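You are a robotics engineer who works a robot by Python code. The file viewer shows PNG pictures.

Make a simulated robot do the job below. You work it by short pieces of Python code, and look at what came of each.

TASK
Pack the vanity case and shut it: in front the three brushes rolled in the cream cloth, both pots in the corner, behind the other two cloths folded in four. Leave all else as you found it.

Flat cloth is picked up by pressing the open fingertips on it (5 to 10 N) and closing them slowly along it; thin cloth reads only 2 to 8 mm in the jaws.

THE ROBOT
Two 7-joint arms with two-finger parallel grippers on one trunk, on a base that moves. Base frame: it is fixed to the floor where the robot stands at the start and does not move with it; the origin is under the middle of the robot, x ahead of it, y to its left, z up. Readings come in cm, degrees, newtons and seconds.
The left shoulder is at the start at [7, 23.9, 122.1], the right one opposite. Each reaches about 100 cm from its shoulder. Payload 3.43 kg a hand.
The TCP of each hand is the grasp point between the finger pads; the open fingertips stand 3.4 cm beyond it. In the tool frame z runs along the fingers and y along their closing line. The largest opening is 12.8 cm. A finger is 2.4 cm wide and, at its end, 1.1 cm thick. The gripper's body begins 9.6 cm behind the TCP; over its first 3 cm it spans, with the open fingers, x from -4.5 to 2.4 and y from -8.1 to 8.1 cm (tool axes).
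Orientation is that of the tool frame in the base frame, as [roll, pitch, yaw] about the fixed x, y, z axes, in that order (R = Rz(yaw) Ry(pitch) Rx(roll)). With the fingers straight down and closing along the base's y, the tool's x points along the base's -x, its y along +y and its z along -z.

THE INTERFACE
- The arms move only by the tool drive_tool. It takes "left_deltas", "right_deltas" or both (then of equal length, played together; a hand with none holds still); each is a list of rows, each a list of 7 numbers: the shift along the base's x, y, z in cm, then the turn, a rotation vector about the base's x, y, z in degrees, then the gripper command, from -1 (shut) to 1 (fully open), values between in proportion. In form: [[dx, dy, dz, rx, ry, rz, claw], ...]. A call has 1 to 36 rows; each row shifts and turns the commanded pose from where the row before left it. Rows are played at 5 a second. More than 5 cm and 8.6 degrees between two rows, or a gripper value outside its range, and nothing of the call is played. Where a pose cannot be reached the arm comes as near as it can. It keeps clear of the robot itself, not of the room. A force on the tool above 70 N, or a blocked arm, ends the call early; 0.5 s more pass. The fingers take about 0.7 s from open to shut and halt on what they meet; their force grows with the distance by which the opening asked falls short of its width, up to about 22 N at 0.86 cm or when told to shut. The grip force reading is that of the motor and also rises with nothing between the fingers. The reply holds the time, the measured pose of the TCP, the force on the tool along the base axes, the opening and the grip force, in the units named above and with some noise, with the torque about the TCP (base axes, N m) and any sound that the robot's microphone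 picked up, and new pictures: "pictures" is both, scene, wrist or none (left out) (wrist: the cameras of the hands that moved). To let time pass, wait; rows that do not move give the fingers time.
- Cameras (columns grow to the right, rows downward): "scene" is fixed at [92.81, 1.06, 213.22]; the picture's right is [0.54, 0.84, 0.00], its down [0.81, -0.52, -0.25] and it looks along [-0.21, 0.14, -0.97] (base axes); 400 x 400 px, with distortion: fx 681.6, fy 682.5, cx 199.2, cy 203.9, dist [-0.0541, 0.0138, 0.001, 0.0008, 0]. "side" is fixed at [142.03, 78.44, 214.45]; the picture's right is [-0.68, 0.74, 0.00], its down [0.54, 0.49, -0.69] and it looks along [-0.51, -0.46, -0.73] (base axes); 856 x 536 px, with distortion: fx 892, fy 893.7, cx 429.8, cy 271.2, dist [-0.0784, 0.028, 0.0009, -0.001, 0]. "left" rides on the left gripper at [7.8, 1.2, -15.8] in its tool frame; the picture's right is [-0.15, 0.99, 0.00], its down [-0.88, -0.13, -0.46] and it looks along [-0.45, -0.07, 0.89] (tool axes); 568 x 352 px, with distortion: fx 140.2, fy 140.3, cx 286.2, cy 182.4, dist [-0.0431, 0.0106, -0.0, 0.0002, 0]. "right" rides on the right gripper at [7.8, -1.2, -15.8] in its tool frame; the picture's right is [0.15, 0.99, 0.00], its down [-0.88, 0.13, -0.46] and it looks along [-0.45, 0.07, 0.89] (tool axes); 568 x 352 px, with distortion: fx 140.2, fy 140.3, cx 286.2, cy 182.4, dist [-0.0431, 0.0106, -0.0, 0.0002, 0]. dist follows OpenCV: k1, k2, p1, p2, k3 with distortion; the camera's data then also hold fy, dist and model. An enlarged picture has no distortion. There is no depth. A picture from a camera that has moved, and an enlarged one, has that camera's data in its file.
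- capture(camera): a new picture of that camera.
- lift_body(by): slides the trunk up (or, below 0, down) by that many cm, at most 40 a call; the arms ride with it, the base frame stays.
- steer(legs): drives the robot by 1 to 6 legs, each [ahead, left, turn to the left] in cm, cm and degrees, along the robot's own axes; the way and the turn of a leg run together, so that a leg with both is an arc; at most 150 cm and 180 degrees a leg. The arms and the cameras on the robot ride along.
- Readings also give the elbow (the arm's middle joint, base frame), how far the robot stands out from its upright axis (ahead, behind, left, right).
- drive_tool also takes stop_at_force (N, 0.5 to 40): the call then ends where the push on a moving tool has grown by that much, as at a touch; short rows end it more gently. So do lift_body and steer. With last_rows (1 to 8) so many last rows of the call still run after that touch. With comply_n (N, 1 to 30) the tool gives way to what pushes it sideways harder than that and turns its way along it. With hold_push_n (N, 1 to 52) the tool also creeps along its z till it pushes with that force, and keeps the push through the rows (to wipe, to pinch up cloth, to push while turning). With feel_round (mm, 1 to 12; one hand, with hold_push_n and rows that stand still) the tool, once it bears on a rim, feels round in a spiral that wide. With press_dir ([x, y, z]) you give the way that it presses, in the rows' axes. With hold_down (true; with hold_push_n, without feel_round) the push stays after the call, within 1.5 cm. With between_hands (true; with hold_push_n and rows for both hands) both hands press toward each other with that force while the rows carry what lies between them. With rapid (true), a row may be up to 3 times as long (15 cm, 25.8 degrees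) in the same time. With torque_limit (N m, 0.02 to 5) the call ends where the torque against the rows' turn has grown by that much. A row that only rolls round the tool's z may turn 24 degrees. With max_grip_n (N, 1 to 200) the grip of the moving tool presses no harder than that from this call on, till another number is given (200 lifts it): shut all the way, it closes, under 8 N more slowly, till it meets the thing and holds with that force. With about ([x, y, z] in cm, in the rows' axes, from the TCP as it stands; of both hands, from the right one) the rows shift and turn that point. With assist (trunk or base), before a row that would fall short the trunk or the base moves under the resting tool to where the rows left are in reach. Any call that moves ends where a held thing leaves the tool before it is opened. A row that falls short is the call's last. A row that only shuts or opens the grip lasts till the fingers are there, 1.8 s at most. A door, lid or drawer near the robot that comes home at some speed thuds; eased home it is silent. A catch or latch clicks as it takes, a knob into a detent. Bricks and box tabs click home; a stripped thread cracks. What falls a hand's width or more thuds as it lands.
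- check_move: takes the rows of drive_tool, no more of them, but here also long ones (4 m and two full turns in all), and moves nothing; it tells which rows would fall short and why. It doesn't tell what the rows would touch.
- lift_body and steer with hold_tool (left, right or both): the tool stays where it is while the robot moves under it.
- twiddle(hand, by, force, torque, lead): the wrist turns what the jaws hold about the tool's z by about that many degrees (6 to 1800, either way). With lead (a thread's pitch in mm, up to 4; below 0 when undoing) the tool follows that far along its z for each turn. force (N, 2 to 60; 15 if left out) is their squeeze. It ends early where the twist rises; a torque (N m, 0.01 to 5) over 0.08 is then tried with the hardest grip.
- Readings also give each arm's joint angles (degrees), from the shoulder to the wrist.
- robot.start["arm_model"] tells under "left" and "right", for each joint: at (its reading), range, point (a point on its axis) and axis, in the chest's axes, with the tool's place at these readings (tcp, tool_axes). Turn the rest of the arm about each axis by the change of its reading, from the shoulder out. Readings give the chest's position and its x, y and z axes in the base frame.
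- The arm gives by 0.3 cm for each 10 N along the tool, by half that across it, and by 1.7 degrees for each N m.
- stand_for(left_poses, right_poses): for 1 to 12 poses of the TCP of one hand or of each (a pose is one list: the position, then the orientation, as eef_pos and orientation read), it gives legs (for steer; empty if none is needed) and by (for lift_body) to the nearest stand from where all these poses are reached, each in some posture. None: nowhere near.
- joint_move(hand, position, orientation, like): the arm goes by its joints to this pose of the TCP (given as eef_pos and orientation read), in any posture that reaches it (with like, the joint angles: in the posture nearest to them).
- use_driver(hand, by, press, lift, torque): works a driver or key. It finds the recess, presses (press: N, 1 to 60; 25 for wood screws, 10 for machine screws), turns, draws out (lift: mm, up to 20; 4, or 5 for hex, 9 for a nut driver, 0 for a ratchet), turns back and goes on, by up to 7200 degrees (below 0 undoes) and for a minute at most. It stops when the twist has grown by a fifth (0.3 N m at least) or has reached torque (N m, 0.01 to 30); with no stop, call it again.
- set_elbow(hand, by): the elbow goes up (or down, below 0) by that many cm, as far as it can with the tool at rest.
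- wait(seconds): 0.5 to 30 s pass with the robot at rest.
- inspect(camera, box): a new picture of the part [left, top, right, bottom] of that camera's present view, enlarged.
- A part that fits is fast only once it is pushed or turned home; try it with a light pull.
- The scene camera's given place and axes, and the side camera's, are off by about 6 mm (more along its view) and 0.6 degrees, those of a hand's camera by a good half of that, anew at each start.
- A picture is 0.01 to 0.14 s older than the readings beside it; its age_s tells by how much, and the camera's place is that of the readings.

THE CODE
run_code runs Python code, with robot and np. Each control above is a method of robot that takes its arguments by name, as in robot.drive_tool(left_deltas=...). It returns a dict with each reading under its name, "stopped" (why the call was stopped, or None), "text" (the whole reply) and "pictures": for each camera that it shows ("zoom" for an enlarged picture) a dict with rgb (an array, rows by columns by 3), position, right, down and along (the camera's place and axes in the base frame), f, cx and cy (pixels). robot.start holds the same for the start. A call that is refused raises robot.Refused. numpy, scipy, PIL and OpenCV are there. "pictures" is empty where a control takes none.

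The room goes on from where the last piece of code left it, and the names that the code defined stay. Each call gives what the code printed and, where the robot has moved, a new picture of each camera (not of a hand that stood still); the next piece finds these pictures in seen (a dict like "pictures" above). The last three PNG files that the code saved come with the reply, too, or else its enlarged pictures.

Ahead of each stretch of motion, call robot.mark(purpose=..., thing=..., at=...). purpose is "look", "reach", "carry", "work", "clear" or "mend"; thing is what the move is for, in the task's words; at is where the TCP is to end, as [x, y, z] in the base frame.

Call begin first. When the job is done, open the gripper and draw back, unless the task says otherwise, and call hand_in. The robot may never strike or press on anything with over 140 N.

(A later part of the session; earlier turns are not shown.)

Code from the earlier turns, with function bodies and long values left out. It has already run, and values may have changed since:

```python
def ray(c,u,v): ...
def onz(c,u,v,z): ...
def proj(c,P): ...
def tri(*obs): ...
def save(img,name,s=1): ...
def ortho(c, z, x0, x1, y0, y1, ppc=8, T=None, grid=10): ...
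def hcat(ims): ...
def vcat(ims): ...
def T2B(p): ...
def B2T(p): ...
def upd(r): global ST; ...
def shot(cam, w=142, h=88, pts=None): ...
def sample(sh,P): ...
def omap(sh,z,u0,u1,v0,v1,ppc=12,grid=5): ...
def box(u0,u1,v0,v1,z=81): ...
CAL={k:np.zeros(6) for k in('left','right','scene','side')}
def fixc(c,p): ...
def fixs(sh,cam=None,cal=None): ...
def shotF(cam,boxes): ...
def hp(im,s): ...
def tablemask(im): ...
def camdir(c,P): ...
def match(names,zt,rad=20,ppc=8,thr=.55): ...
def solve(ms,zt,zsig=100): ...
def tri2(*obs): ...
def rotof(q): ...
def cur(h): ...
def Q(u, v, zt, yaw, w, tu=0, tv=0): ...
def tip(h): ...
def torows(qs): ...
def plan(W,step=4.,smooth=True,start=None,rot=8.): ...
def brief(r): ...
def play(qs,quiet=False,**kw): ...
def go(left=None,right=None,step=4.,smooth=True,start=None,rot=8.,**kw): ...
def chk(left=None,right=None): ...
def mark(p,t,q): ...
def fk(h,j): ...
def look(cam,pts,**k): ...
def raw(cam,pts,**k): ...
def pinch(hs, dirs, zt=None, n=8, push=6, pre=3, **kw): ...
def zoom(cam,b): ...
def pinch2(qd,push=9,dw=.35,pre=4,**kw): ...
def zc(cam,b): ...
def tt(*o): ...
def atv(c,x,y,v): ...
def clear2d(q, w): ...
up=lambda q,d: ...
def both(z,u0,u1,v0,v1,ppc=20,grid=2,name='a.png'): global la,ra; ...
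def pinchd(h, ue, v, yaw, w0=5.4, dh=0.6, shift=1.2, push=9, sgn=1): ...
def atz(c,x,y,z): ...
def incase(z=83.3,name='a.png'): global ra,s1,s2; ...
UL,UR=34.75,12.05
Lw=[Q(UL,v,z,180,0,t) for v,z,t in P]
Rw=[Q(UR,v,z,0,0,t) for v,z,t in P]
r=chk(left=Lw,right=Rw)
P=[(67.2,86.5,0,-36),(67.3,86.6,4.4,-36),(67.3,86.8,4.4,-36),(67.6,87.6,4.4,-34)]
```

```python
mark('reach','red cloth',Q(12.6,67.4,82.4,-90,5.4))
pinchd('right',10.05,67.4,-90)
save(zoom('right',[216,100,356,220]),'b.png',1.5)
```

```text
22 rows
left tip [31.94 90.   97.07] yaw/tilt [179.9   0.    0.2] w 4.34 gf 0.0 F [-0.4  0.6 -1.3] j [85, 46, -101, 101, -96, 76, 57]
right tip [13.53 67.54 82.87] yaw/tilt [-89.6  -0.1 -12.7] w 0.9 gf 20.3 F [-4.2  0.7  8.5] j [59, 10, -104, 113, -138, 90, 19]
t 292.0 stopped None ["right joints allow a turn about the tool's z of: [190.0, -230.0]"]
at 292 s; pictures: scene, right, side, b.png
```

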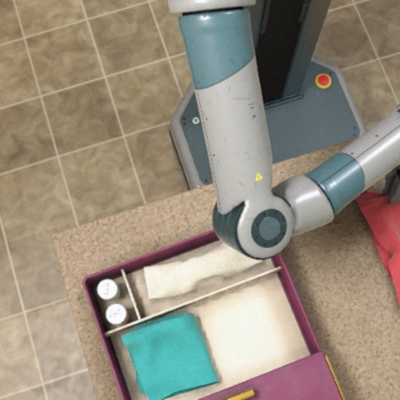

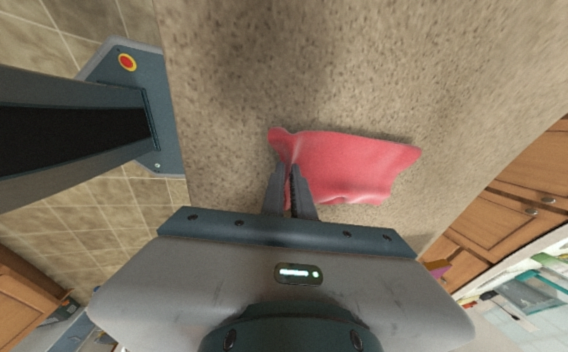

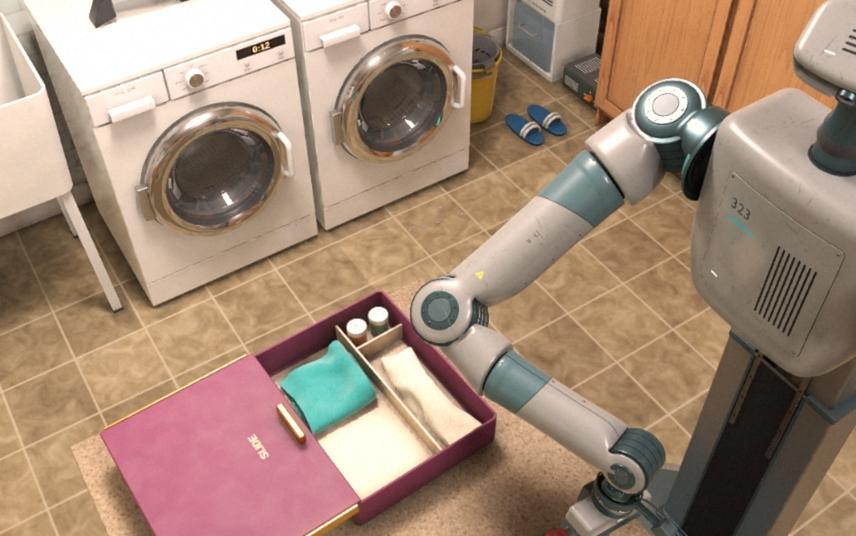

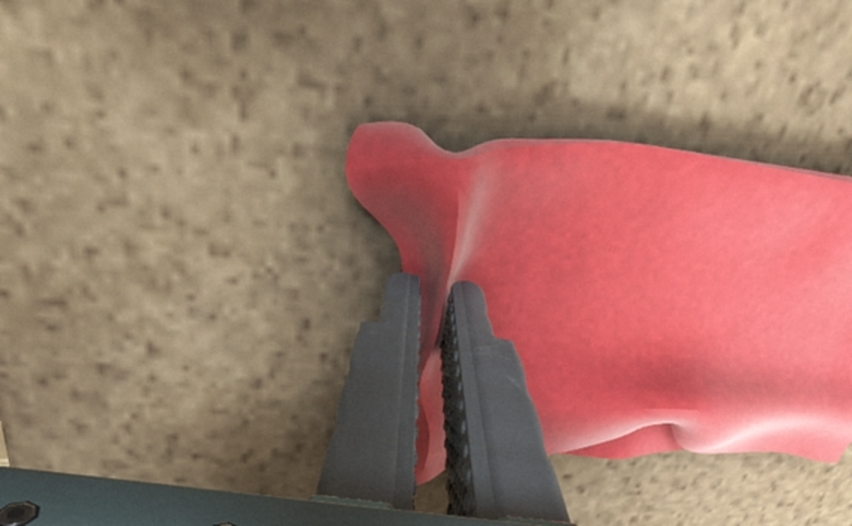

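```python
mark('carry','red cloth',Q(30.5,24,108,2.2,0))
Rw=[Q(16,67.4,91,-90,0,0,-6),Q(23,67,103,-90,0),Q(27,63,112,-75,0),Q(29.5,48,114.5,-38,0),Q(30.5,28,114,2.2,0),Q(30.5,25,113,2.2,0)]
r=chk(right=Rw+[Q(30.5,23,105,2.2,0),Q(29.5,40,93,2.2,0),Q(28.5,30,86.5,2.2,0,-36)])
if 'every row' in r['text']:
    go(right=Rw,step=[2,2.5,3,3,3,1.5])
    zs=zc('side',[280,260,440,430]);zr=zc('right',[246,95,336,175]);zn=zc('scene',[170,290,280,400])
    save(hcat([zs['rgb'],zn['rgb']]),'a.png');save(zr['rgb'],'b.png')
```

```text
every row is in reach
33 rows
left tip [31.98 89.86 97.09] yaw/tilt [179.8   0.1   0.2] w 4.34 gf 0.0 F [-0.7  0.3 -0.1] j [85, 46, -101, 102, -96, 76, 57]
right tip [ 30.75  24.81 112.75] yaw/tilt [1.7 0.2 0.2] w 0.5 gf 21.4 F [0.2 0.9 0.1] j [86, 59, -78, 103, -90, 98, -138]
t 299.6 stopped None ["right joints allow a turn about the tool's z of: [310.0, -30.0]"]
at 300 s; pictures: scene, right, side, a.png, b.png
```

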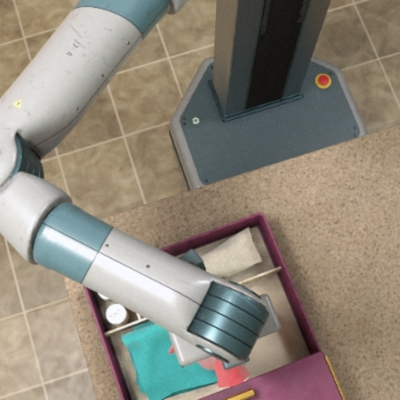

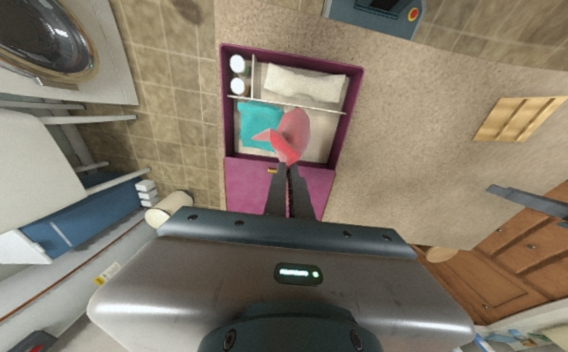

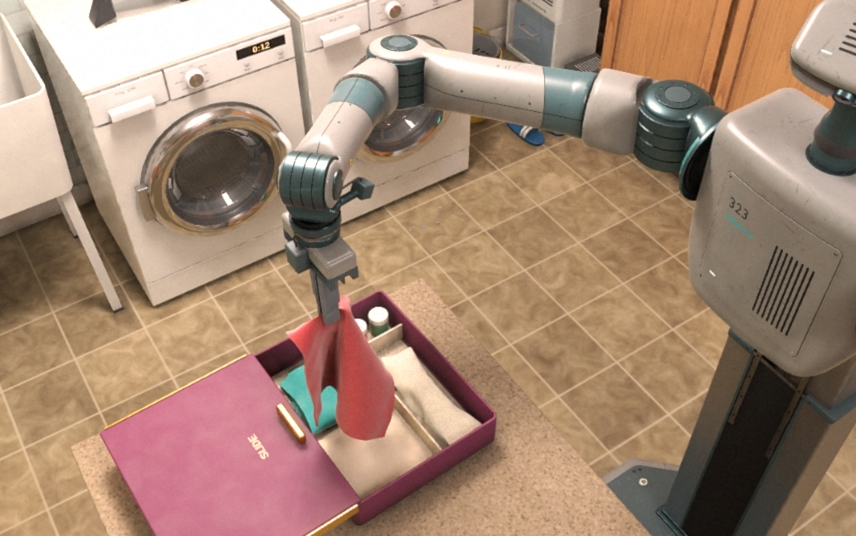

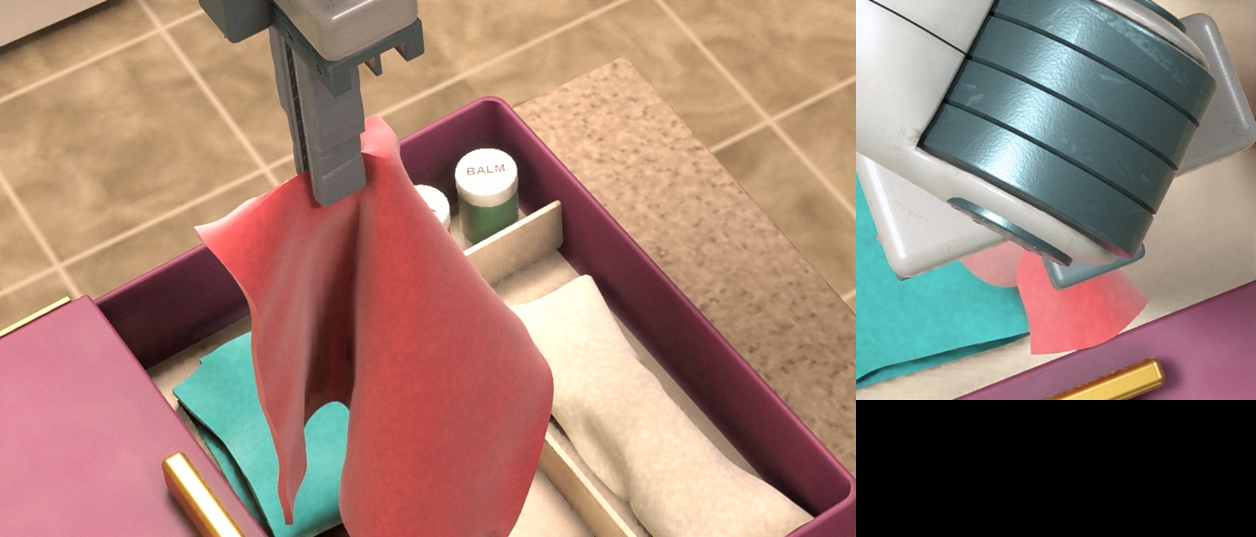

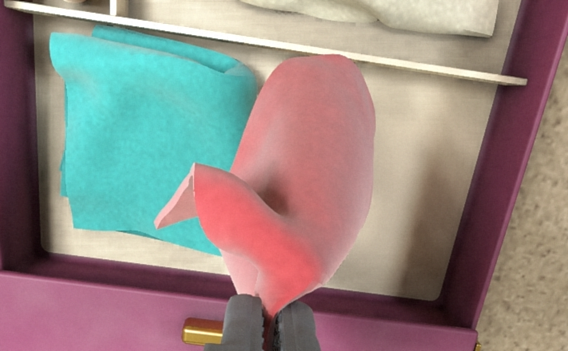

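```python
zs=zc('side',[270,280,420,450]);save(zs['rgb'],'a.png',1.4)
zr=zc('right',[246,95,336,175]);zn=zc('scene',[160,310,260,400])
save(hcat([zr['rgb'],zn['rgb']]),'b.png',1.3)
print([ (n,atv(zs,*proj(zs,[onz(fixc(seen['side'],CAL['side']),*p,90)])[0],25)) for n,p in dict(Atop=(288,333),Alow=(317,425),lobe=(383,437),lobe2=(345,432)).items()])
```

```text
[('Atop', array([ 37.8 ,  25.  , 114.18])), ('Alow', array([35.84, 25.  , 88.46])), ('lobe', array([23.52, 25.  , 74.23])), ('lobe2', array([30.94, 25.  , 82.19]))]
at 303 s; pictures: a.png, b.png
```

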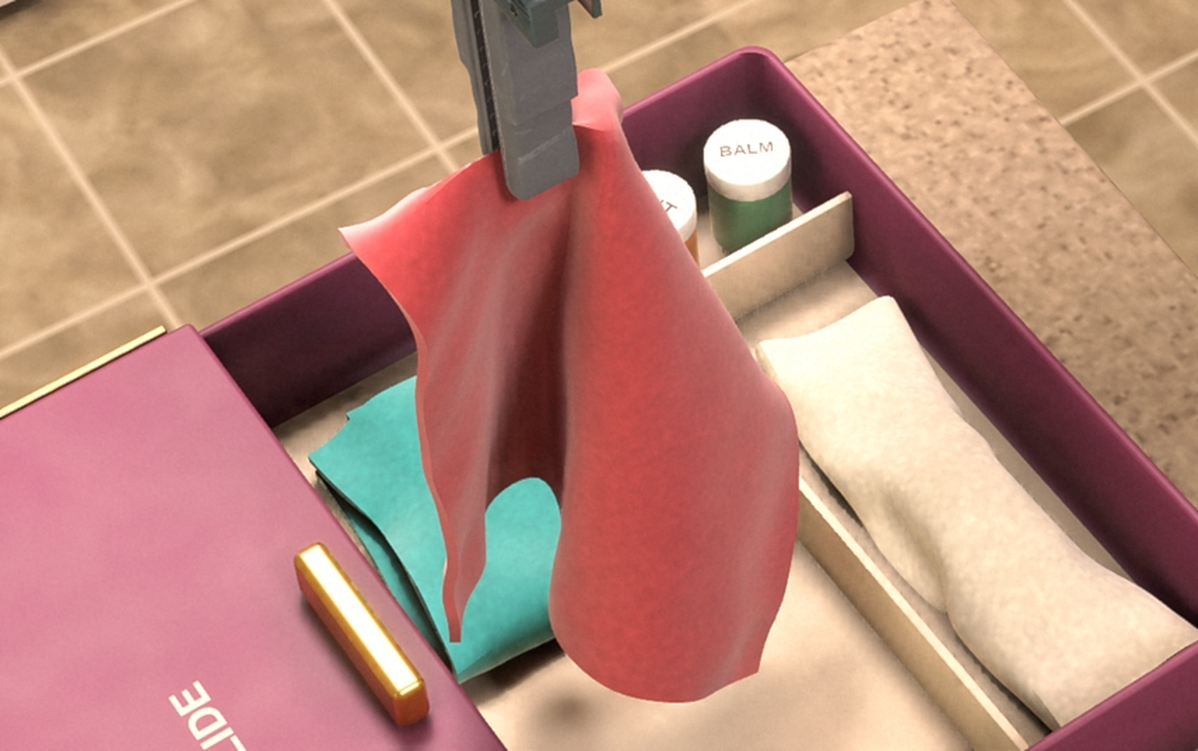

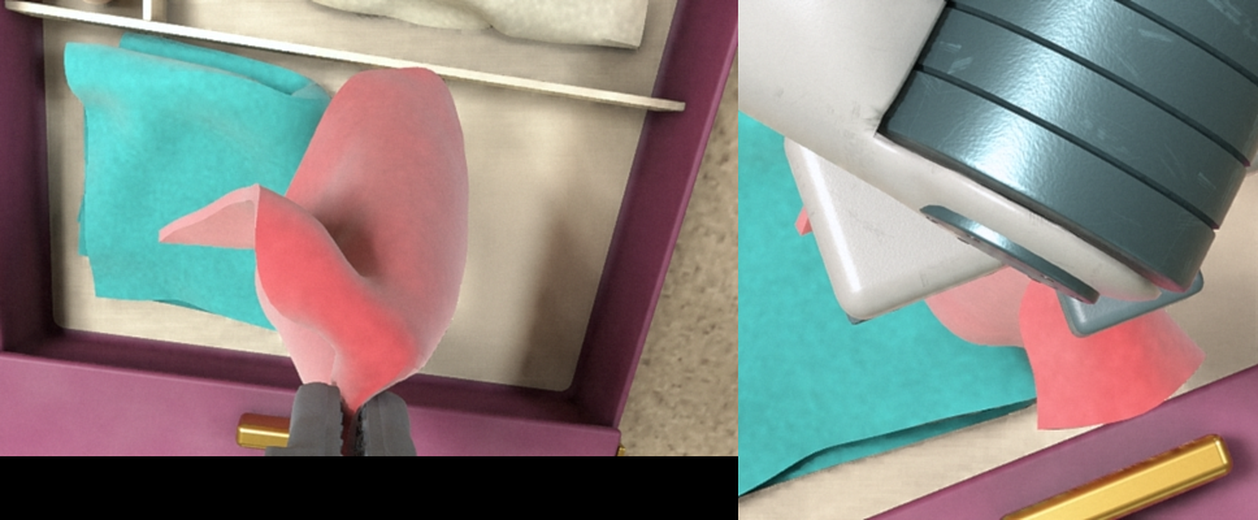

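```python
mark('mend','red cloth',Q(28,80,87,0,0))
l=cur('left')
Rw=[Q(30.5,25,122,2.2,0),Q(29,47,121,0,0),Q(28,51,112,0,0),Q(28,61,104,0,0),Q(28,72,95,0,0),Q(28,80,88,0,0)]
Lw=[l,l,l,Q(26,97,98,150,4.4),Q(20,103,98,110,4.4),Q(18,105,98,90,4.4)]
r=chk(left=Lw,right=Rw)
if 'every row' in r['text']:
    go(left=Lw,right=Rw,step=[3,3.5,2.5,2.2,2.2,2.2]);both(82.6,3,42,48,90,16)
```

```text
every row is in reach
35 rows
left tip [ 18.01 105.19  97.88] yaw/tilt [90.2  0.  -0.2] w 4.34 gf 0.1 F [0.1 0.4 0.3] j [88, 74, -106, 122, -101, 75, -41]
right tip [27.95 80.17 87.98] yaw/tilt [0.1 0.1 0. ] w 0.5 gf 22.0 F [-0.1 -0.4  0.6] j [72, -7, -97, 70, -106, 79, -100]
t 310.9 stopped None ["left joints allow a turn about the tool's z of: [130.0, -210.0]", "right joints allow a turn about the tool's z of: [290.0, -70.0]"]
at 311 s; pictures: scene, right, left, side, a.png
```

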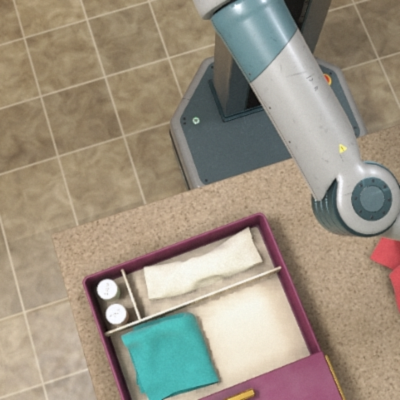

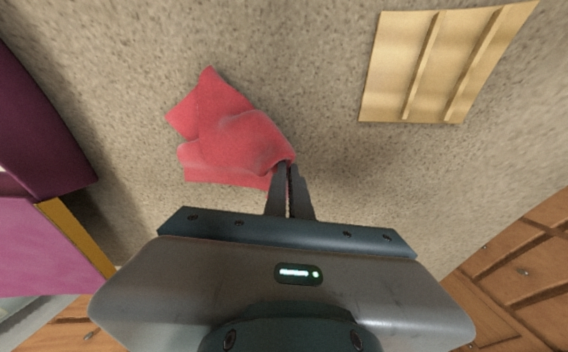

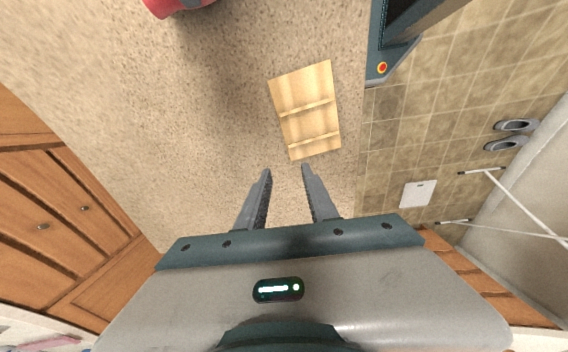

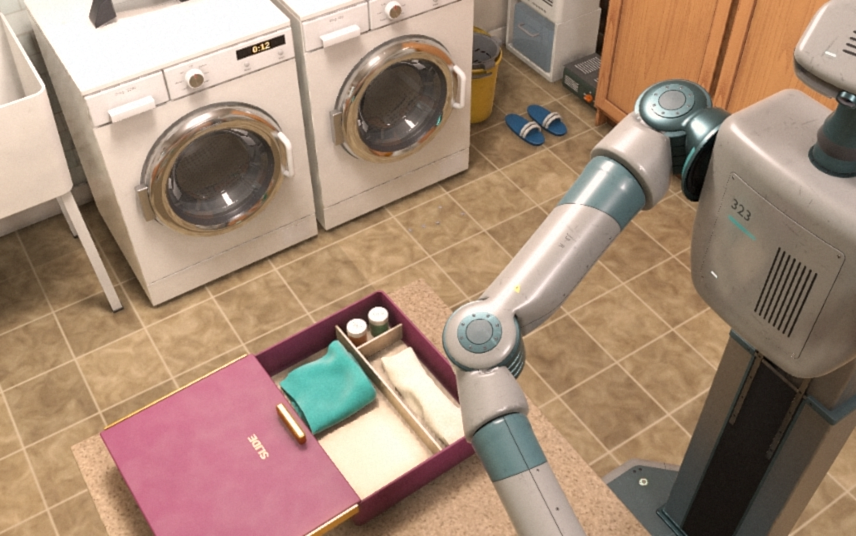

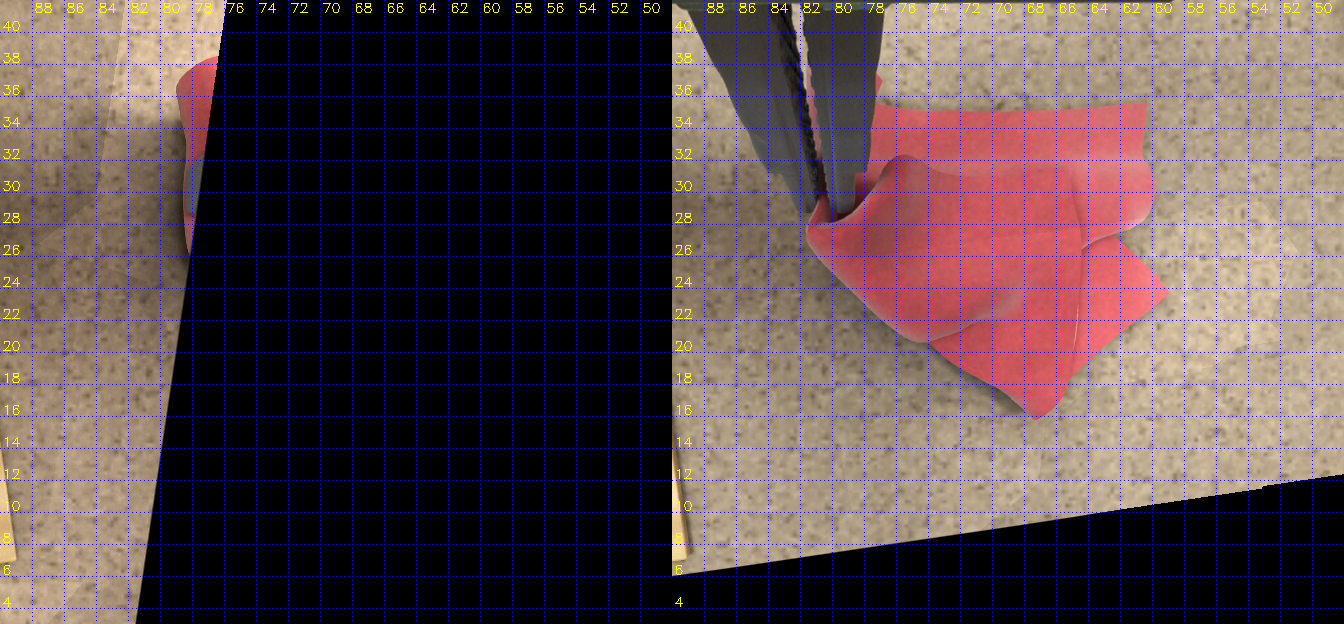

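```python
ra=look('right',box(12,40,56,86,83),w=95,h=59);save(omap(ra,82.6,12,40,55,86,34,2),'a.png')
save(zoom('right',[155,55,315,205]),'b.png',2.4)
save(zoom('scene',[350,220,400,330]),'c.png',1.6)
```

```text
at 311 s; pictures: a.png, b.png, c.png
```

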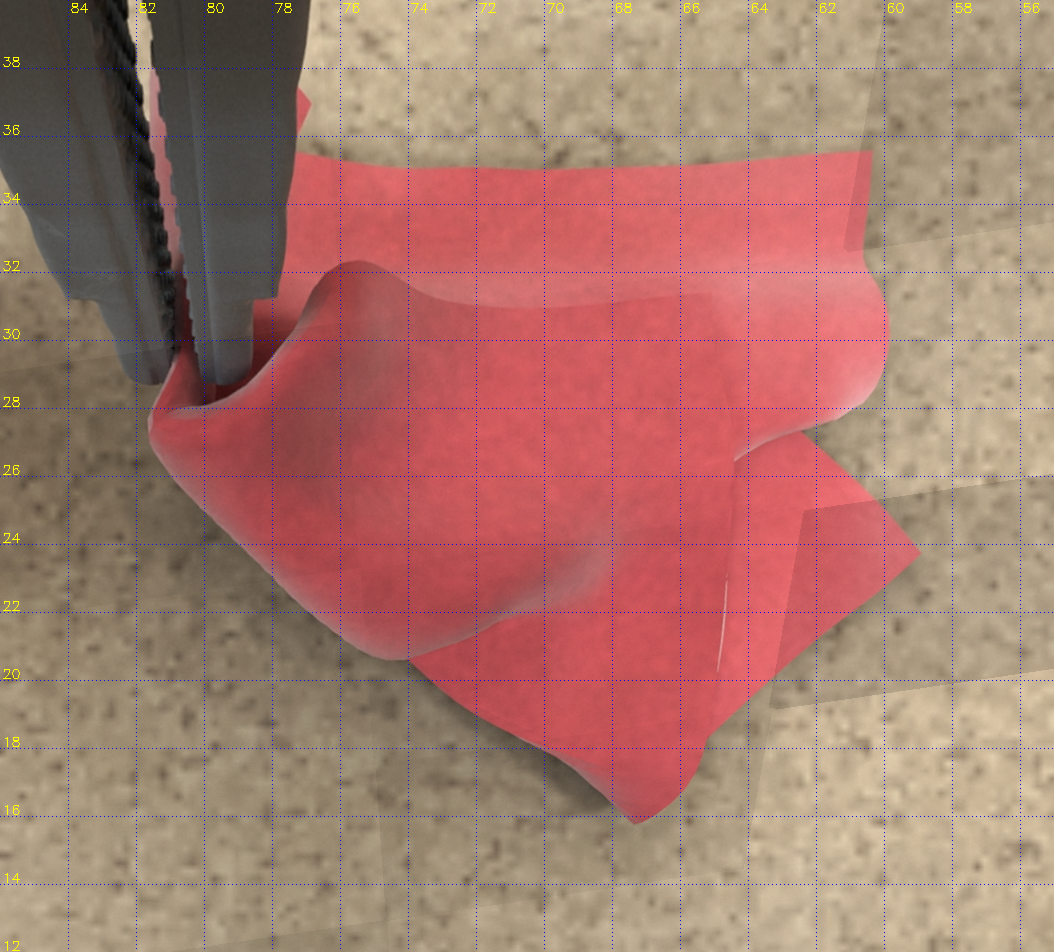

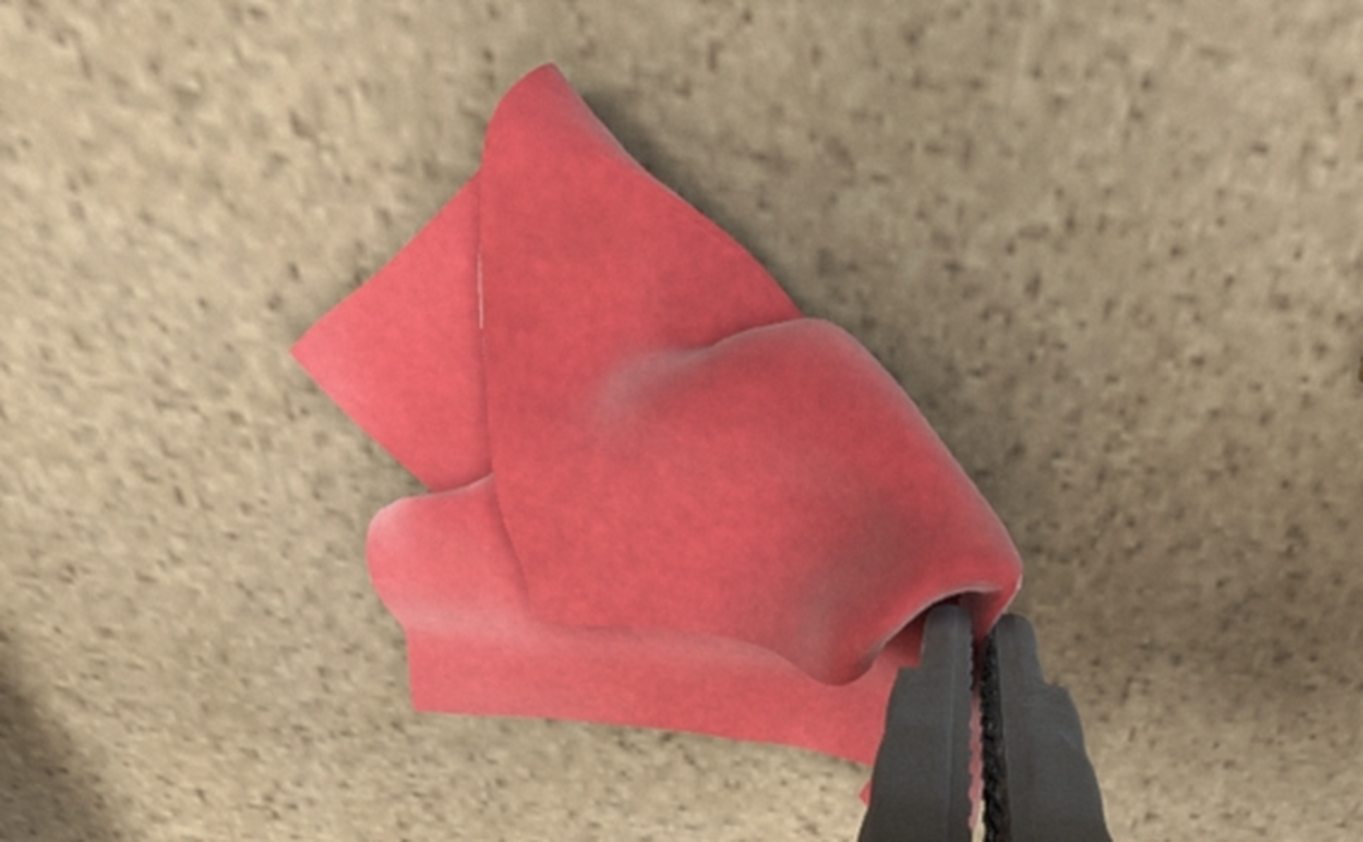

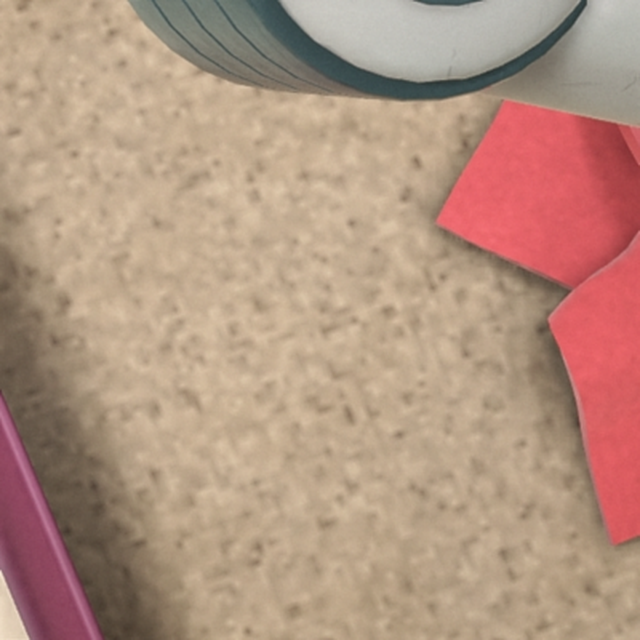

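```python
mark('mend','red cloth',Q(23,61.9,82.4,41,4.2))
go(right=[Q(28,83,85.2,0,0)],step=1.5,quiet=True)
go(right=[Q(28,83,85.3,0,4.2),Q(28,83,85.6,0,4.2)],smooth=False,quiet=True)
Rw=[Q(27.5,82,91,4,4.2),Q(23,64,91,36,4.2),Q(22.6,61.9,88.5,41,4.2),Q(22.6,61.9,88.5,41,4.2)]
Lw=[Q(22,104,98,110,4.4),Q(33,88,95,155,4.4),Q(35,73,92,175,4.4),Q(34.8,63.7,88.5,180,4.4)]
r=chk(left=Lw+[Q(34.2,63.7,82.3,180,4.4)],right=Rw+[Q(23,61.9,82.3,41,4.2)])
if 'every row' in r['text']:
    go(left=Lw,right=Rw,step=[3,4,4,3]);both(82.5,15,39,55,74,32,1)
```

```text
every row is in reach
19 rows
left tip [34.75 63.73 88.52] yaw/tilt [179.7  -0.2   0.2] w 4.34 gf 0.0 F [-0.   0.6 -0.1] j [76, 12, -100, 79, -101, 74, 69]
right tip [22.6  61.83 88.49] yaw/tilt [40.8 -0.  -0.1] w 4.19 gf 0.1 F [-0.2 -0.7  0.9] j [75, 18, -103, 104, -109, 77, -130]
t 318.2 stopped None ["left joints allow a turn about the tool's z of: [140.0, -100.0]", "right joints allow a turn about the tool's z of: [200.0, -40.0]"]
at 318 s; pictures: scene, right, left, side, a.png
```

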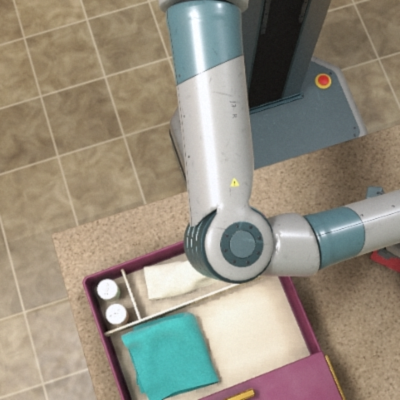

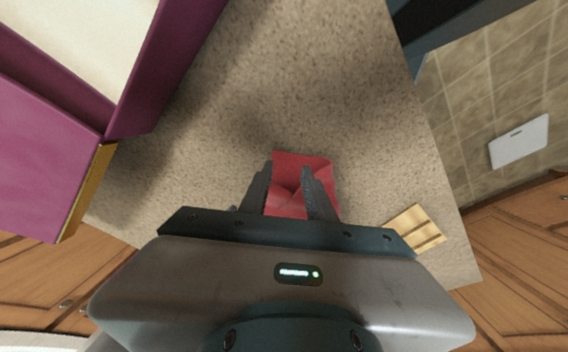

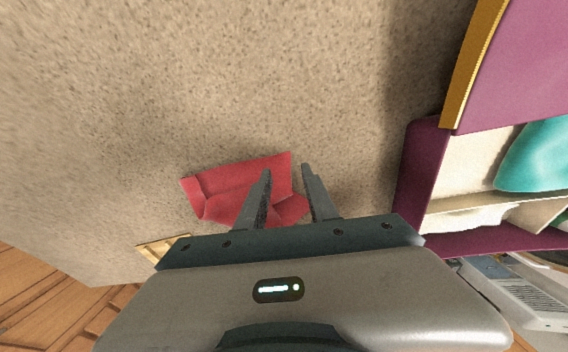

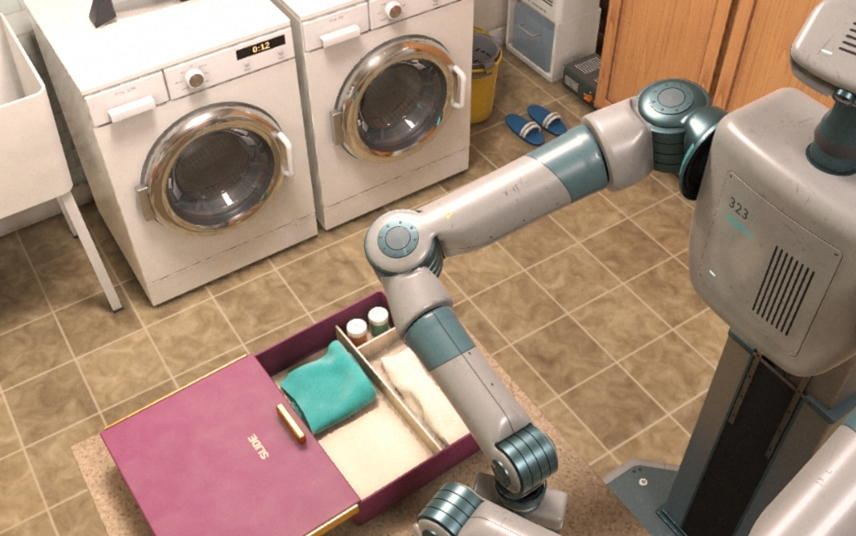

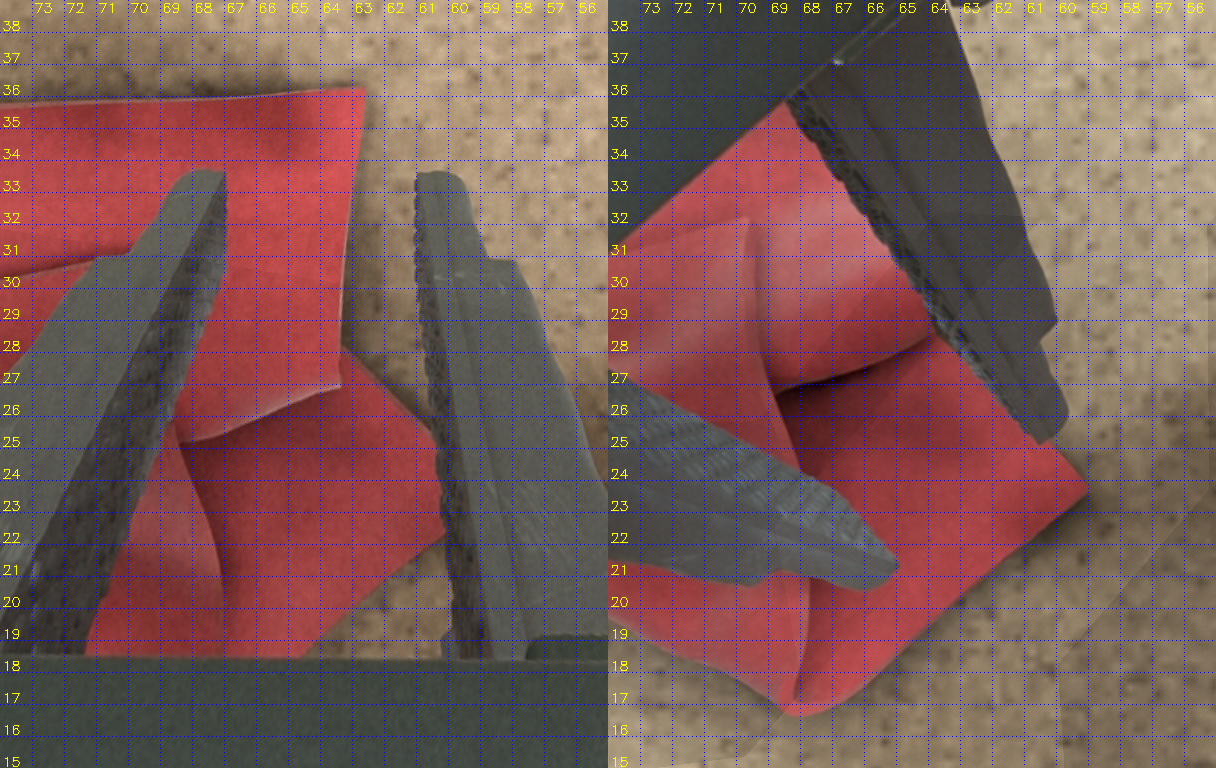

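```python
ql,qr=Q(34.65,66.05,82.3,182,4.4),Q(22.64,62.3,82.3,40,4.4)
go(left=[up(ql,3),up(ql,.6)],right=[up(qr,3),up(qr,.6)],step=[2.5,1.2],quiet=True)
r=pinch2(dict(left=ql,right=qr),dw=.4)
save(hcat([zoom('left',[216,120,356,220]),zoom('right',[216,120,356,220])]),'b.png',1.2)
if min(r['left_gripper_width'],r['right_gripper_width'])>.4 and not r['stopped']:
    mark('mend','red cloth',Q(12.1,52,109,0,0))
    Lw=[Q(35.5,66,91,181,0),Q(35.3,65,102,180,0),Q(34.8,60,111,180,0),Q(34.8,51,110,180,0)];Rw=[Q(18.5,64,91,20,0),Q(14.3,64.5,102,3,0),Q(12.5,60,111,0,0),Q(12.1,51,110,0,0)]
    r=chk(left=Lw,right=Rw)
    if 'every row' in r['text']:
        go(left=Lw,right=Rw,step=[2,2.5,2.5,2.2])
        save(hcat([zoom('side',[380,376,640,536]),zoom('scene',[270,160,400,400])]),'a.png')
```

```text
16 rows
left tip [34.68 66.05 82.39] yaw/tilt [182.2   0.1  -0.3] w 0.62 gf 8.5 F [-0.4  2.1  9.3] j [72, 13, -103, 75, -104, 69, 69]
right tip [22.57 62.42 82.34] yaw/tilt [40.2  0.3  0.1] w 0.68 gf 6.4 F [-0.6  1.7  9.1] j [70, 16, -106, 98, -113, 73, -132]
t 328.7 stopped None ["left joints allow a turn about the tool's z of: [140.0, -110.0]", "right joints allow a turn about the tool's z of: [190.0, -40.0]"]
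every row is in reach
22 rows
left tip [ 34.78  50.79 109.64] yaw/tilt [180.   -0.3   0.2] w 0.47 gf 21.9 F [-0.7 -0.2  0.3] j [92, -2, -92, 72, -87, 88, 74]
right tip [ 12.18  50.73 109.62] yaw/tilt [-0.3 -0.4  0.1] w 0.43 gf 21.7 F [0.3 0.2 0.2] j [85, 34, -83, 138, -90, 96, -76]
t 334.1 stopped None ["left joints allow a turn about the tool's z of: [240.0, -100.0]", "right joints allow a turn about the tool's z of: [250.0, -90.0]"]
at 334 s; pictures: scene, right, left, side, b.png, a.png
```

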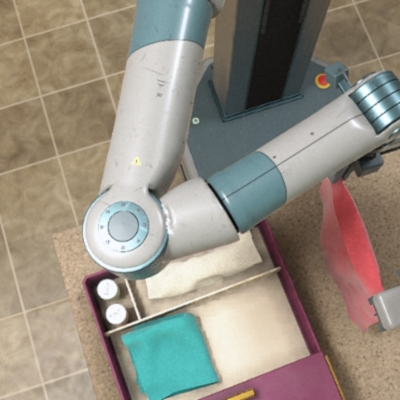

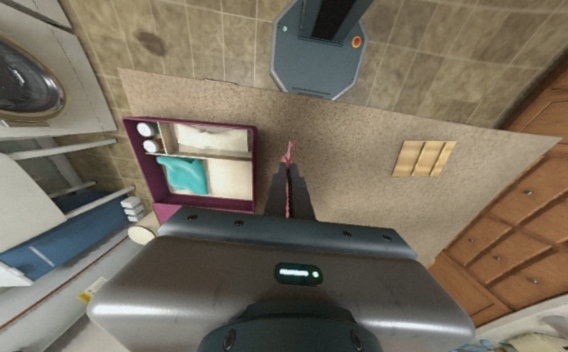

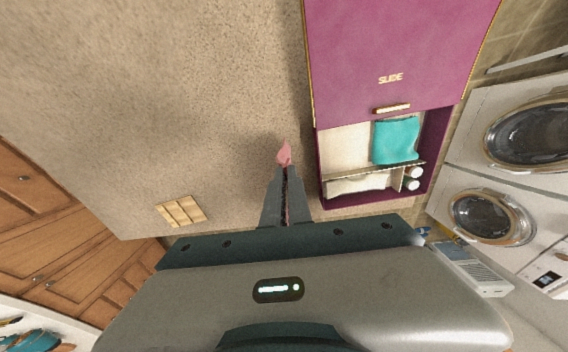

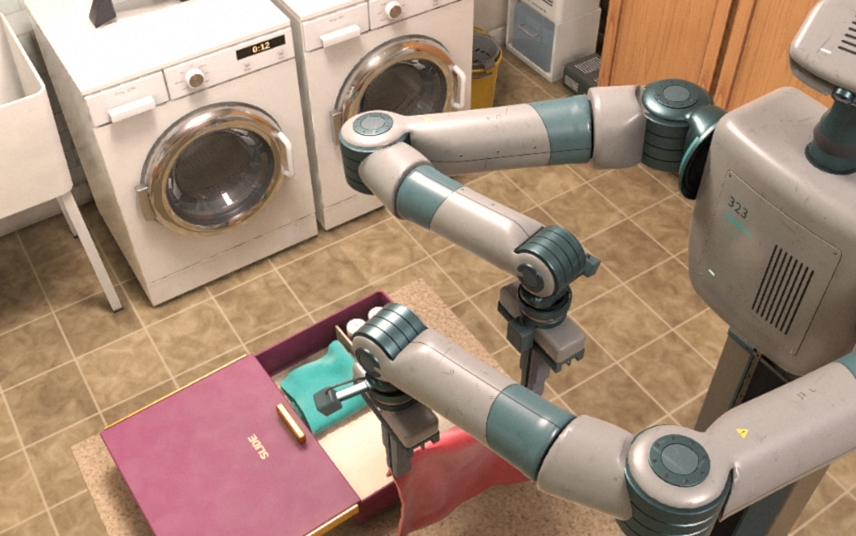

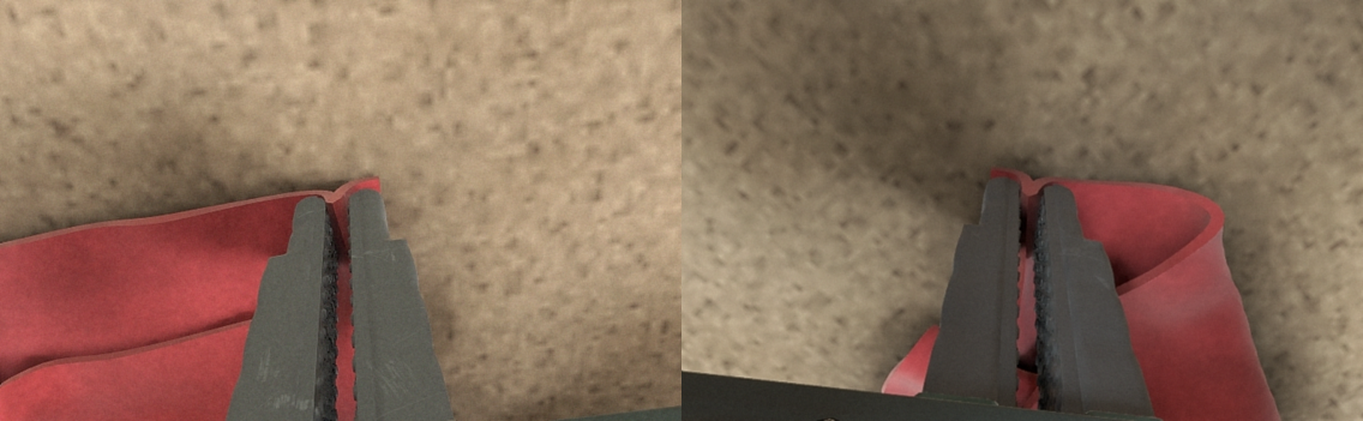

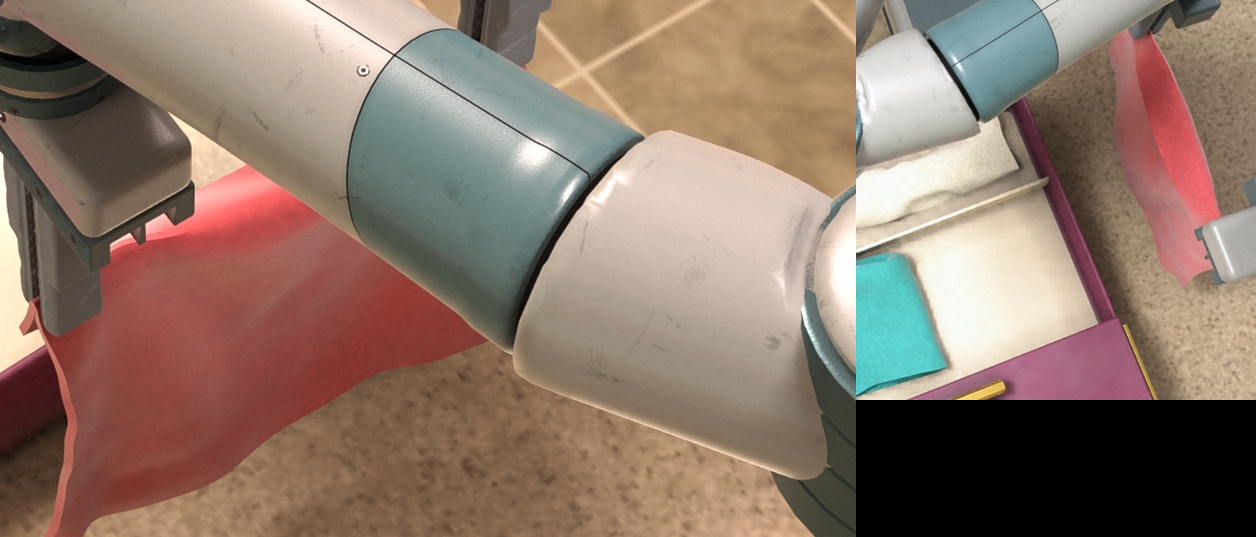

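```python
UL,UR=35.0,11.9
mark('work','red cloth',Q(UR,80,89,0,0))
P=[(51,106.5),(57,103),(65,96),(72.5,90.5),(79,89)]
go(left=[Q(UL,v,z,180,0) for v,z in P],right=[Q(UR,v,z,0,0) for v,z in P],step=[2,2,2,2,1.5])
both(82.4,5,42,52,86)
```

```text
24 rows
left tip [34.91 79.09 88.99] yaw/tilt [180.   -0.    0.1] w 0.47 gf 21.6 F [-0.5 -0.   0.1] j [78, 30, -102, 89, -101, 72, 62]
right tip [11.84 79.13 89.02] yaw/tilt [-0.1  0.3 -0. ] w 0.43 gf 22.3 F [-0.1  0.5  0.6] j [67, -4, -98, 100, -114, 88, -74]
t 340.5 stopped None ["left joints allow a turn about the tool's z of: [230.0, -110.0]", "right joints allow a turn about the tool's z of: [260.0, -100.0]"]
at 340 s; pictures: scene, right, left, side, a.png
```

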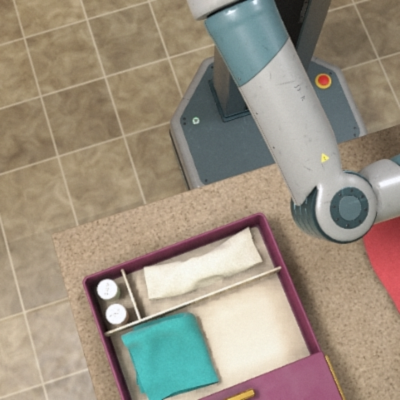

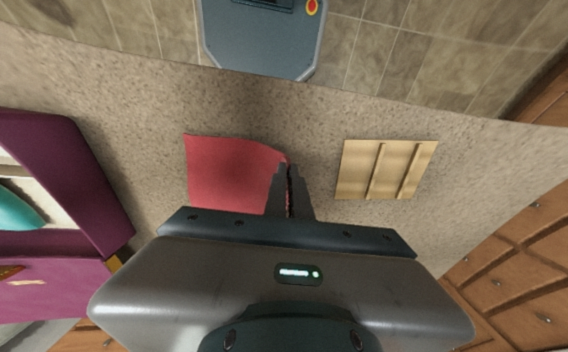

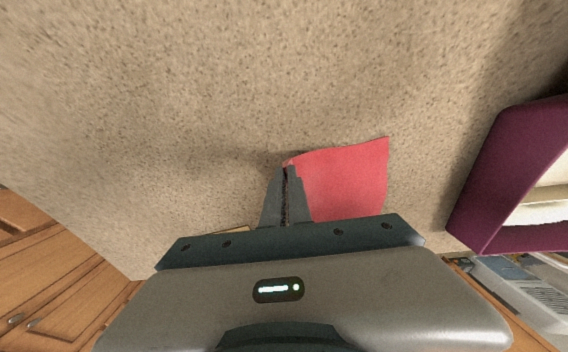

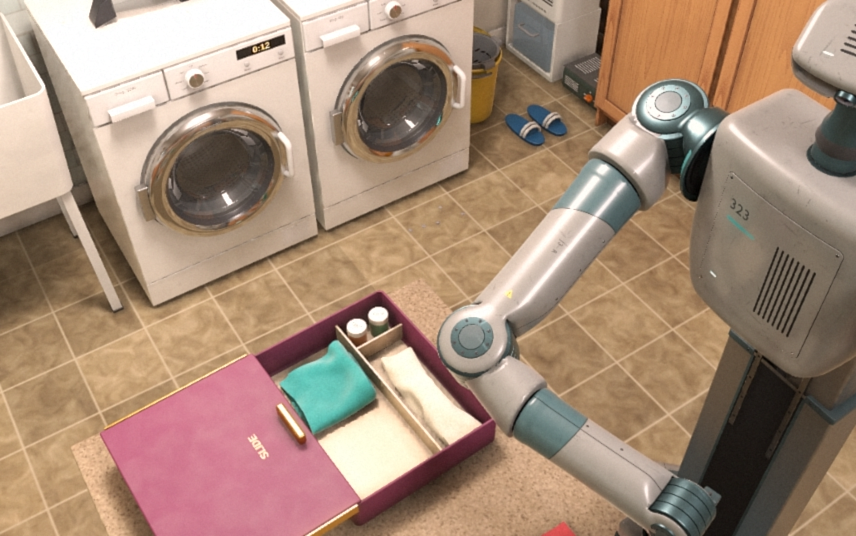

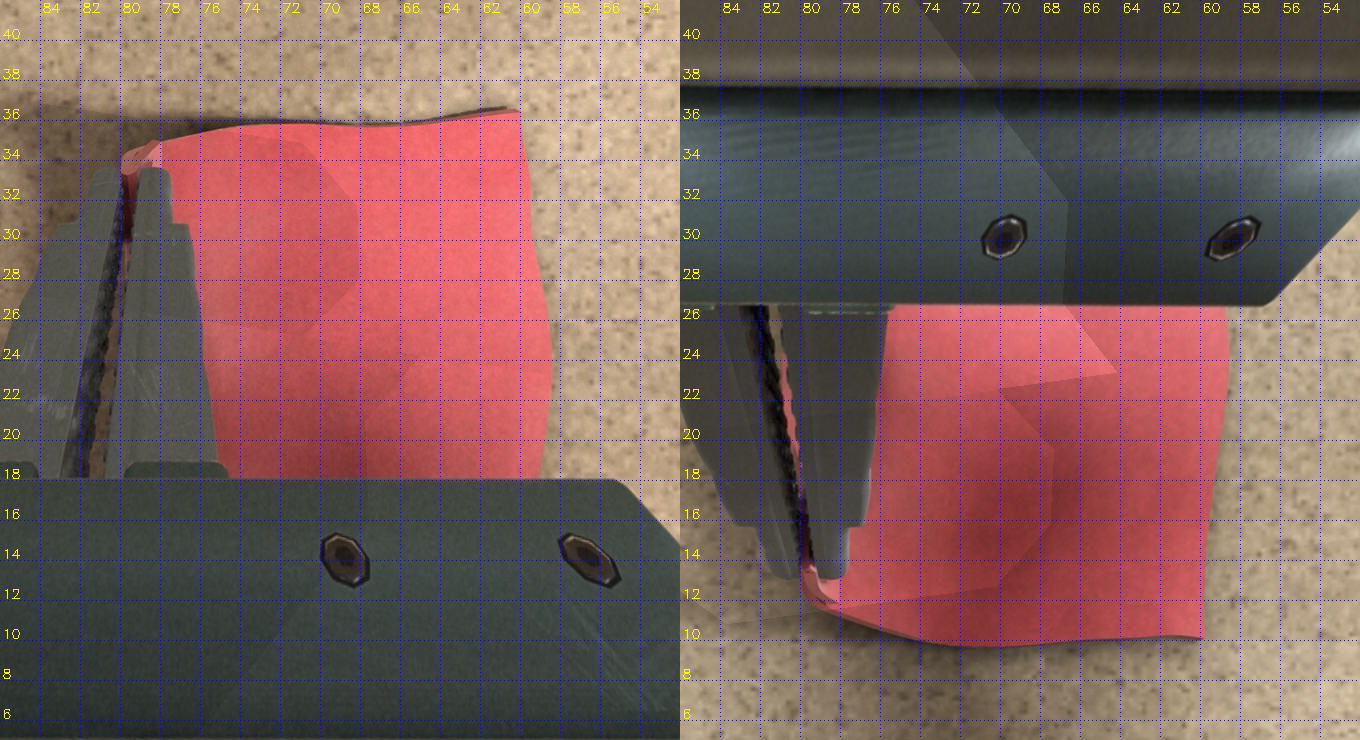

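```python
P=[(76.3,91.5,-3,0),(72,92.2,-12,.2),(68,90,-26,.65),(65.8,86.8,-38,1)]
Lw=[Q(34.95+.6*s,v,z,180,0,t) for v,z,t,s in P];Rw=[Q(11.9+2.2*s,v,z,0,0,t) for v,z,t,s in P]
mark('work','red cloth',Rw[-1])
r=chk(left=Lw,right=Rw)
if 'every row' in r['text']:
    go(left=Lw,right=Rw,step=1.7,rot=6,quiet=True)
    mark('clear','red cloth',Q(13.5,66,89,-90,5))
    P=[(65.9,86.9,4.4,-38),(65.9,87.1,4.4,-38),(66.2,87.9,4.4,-36)]
    go(left=[Q(35.55,v,z,180,w,t) for v,z,w,t in P],right=[Q(14.1,v,z,0,w,t) for v,z,w,t in P],smooth=False,quiet=True)
    go(left=[Q(35.5,69,91.5,180,4.4,-24),Q(32,89,97,180,4.4)],right=[Q(14,67,90.5,-14,5,-22),Q(13.5,66,89,-90,5)],step=3)
    both(82.7,5,42,52,86)
```

```text
every row is in reach
15 rows
left tip [31.95 89.04 97.02] yaw/tilt [180.   -0.1  -0. ] w 4.37 gf 0.2 F [-0.6  0.3 -0.7] j [84, 45, -100, 102, -97, 77, 58]
right tip [13.46 66.01 88.96] yaw/tilt [-89.9  -0.1  -0.3] w 4.93 gf 0.0 F [0.5 0.2 0.4] j [67, 13, -98, 114, -117, 88, 14]
t 348.4 stopped None ["left joints allow a turn about the tool's z of: [230.0, -110.0]", "right joints allow a turn about the tool's z of: [180.0, -200.0]"]
at 348 s; pictures: scene, right, left, side, a.png
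```

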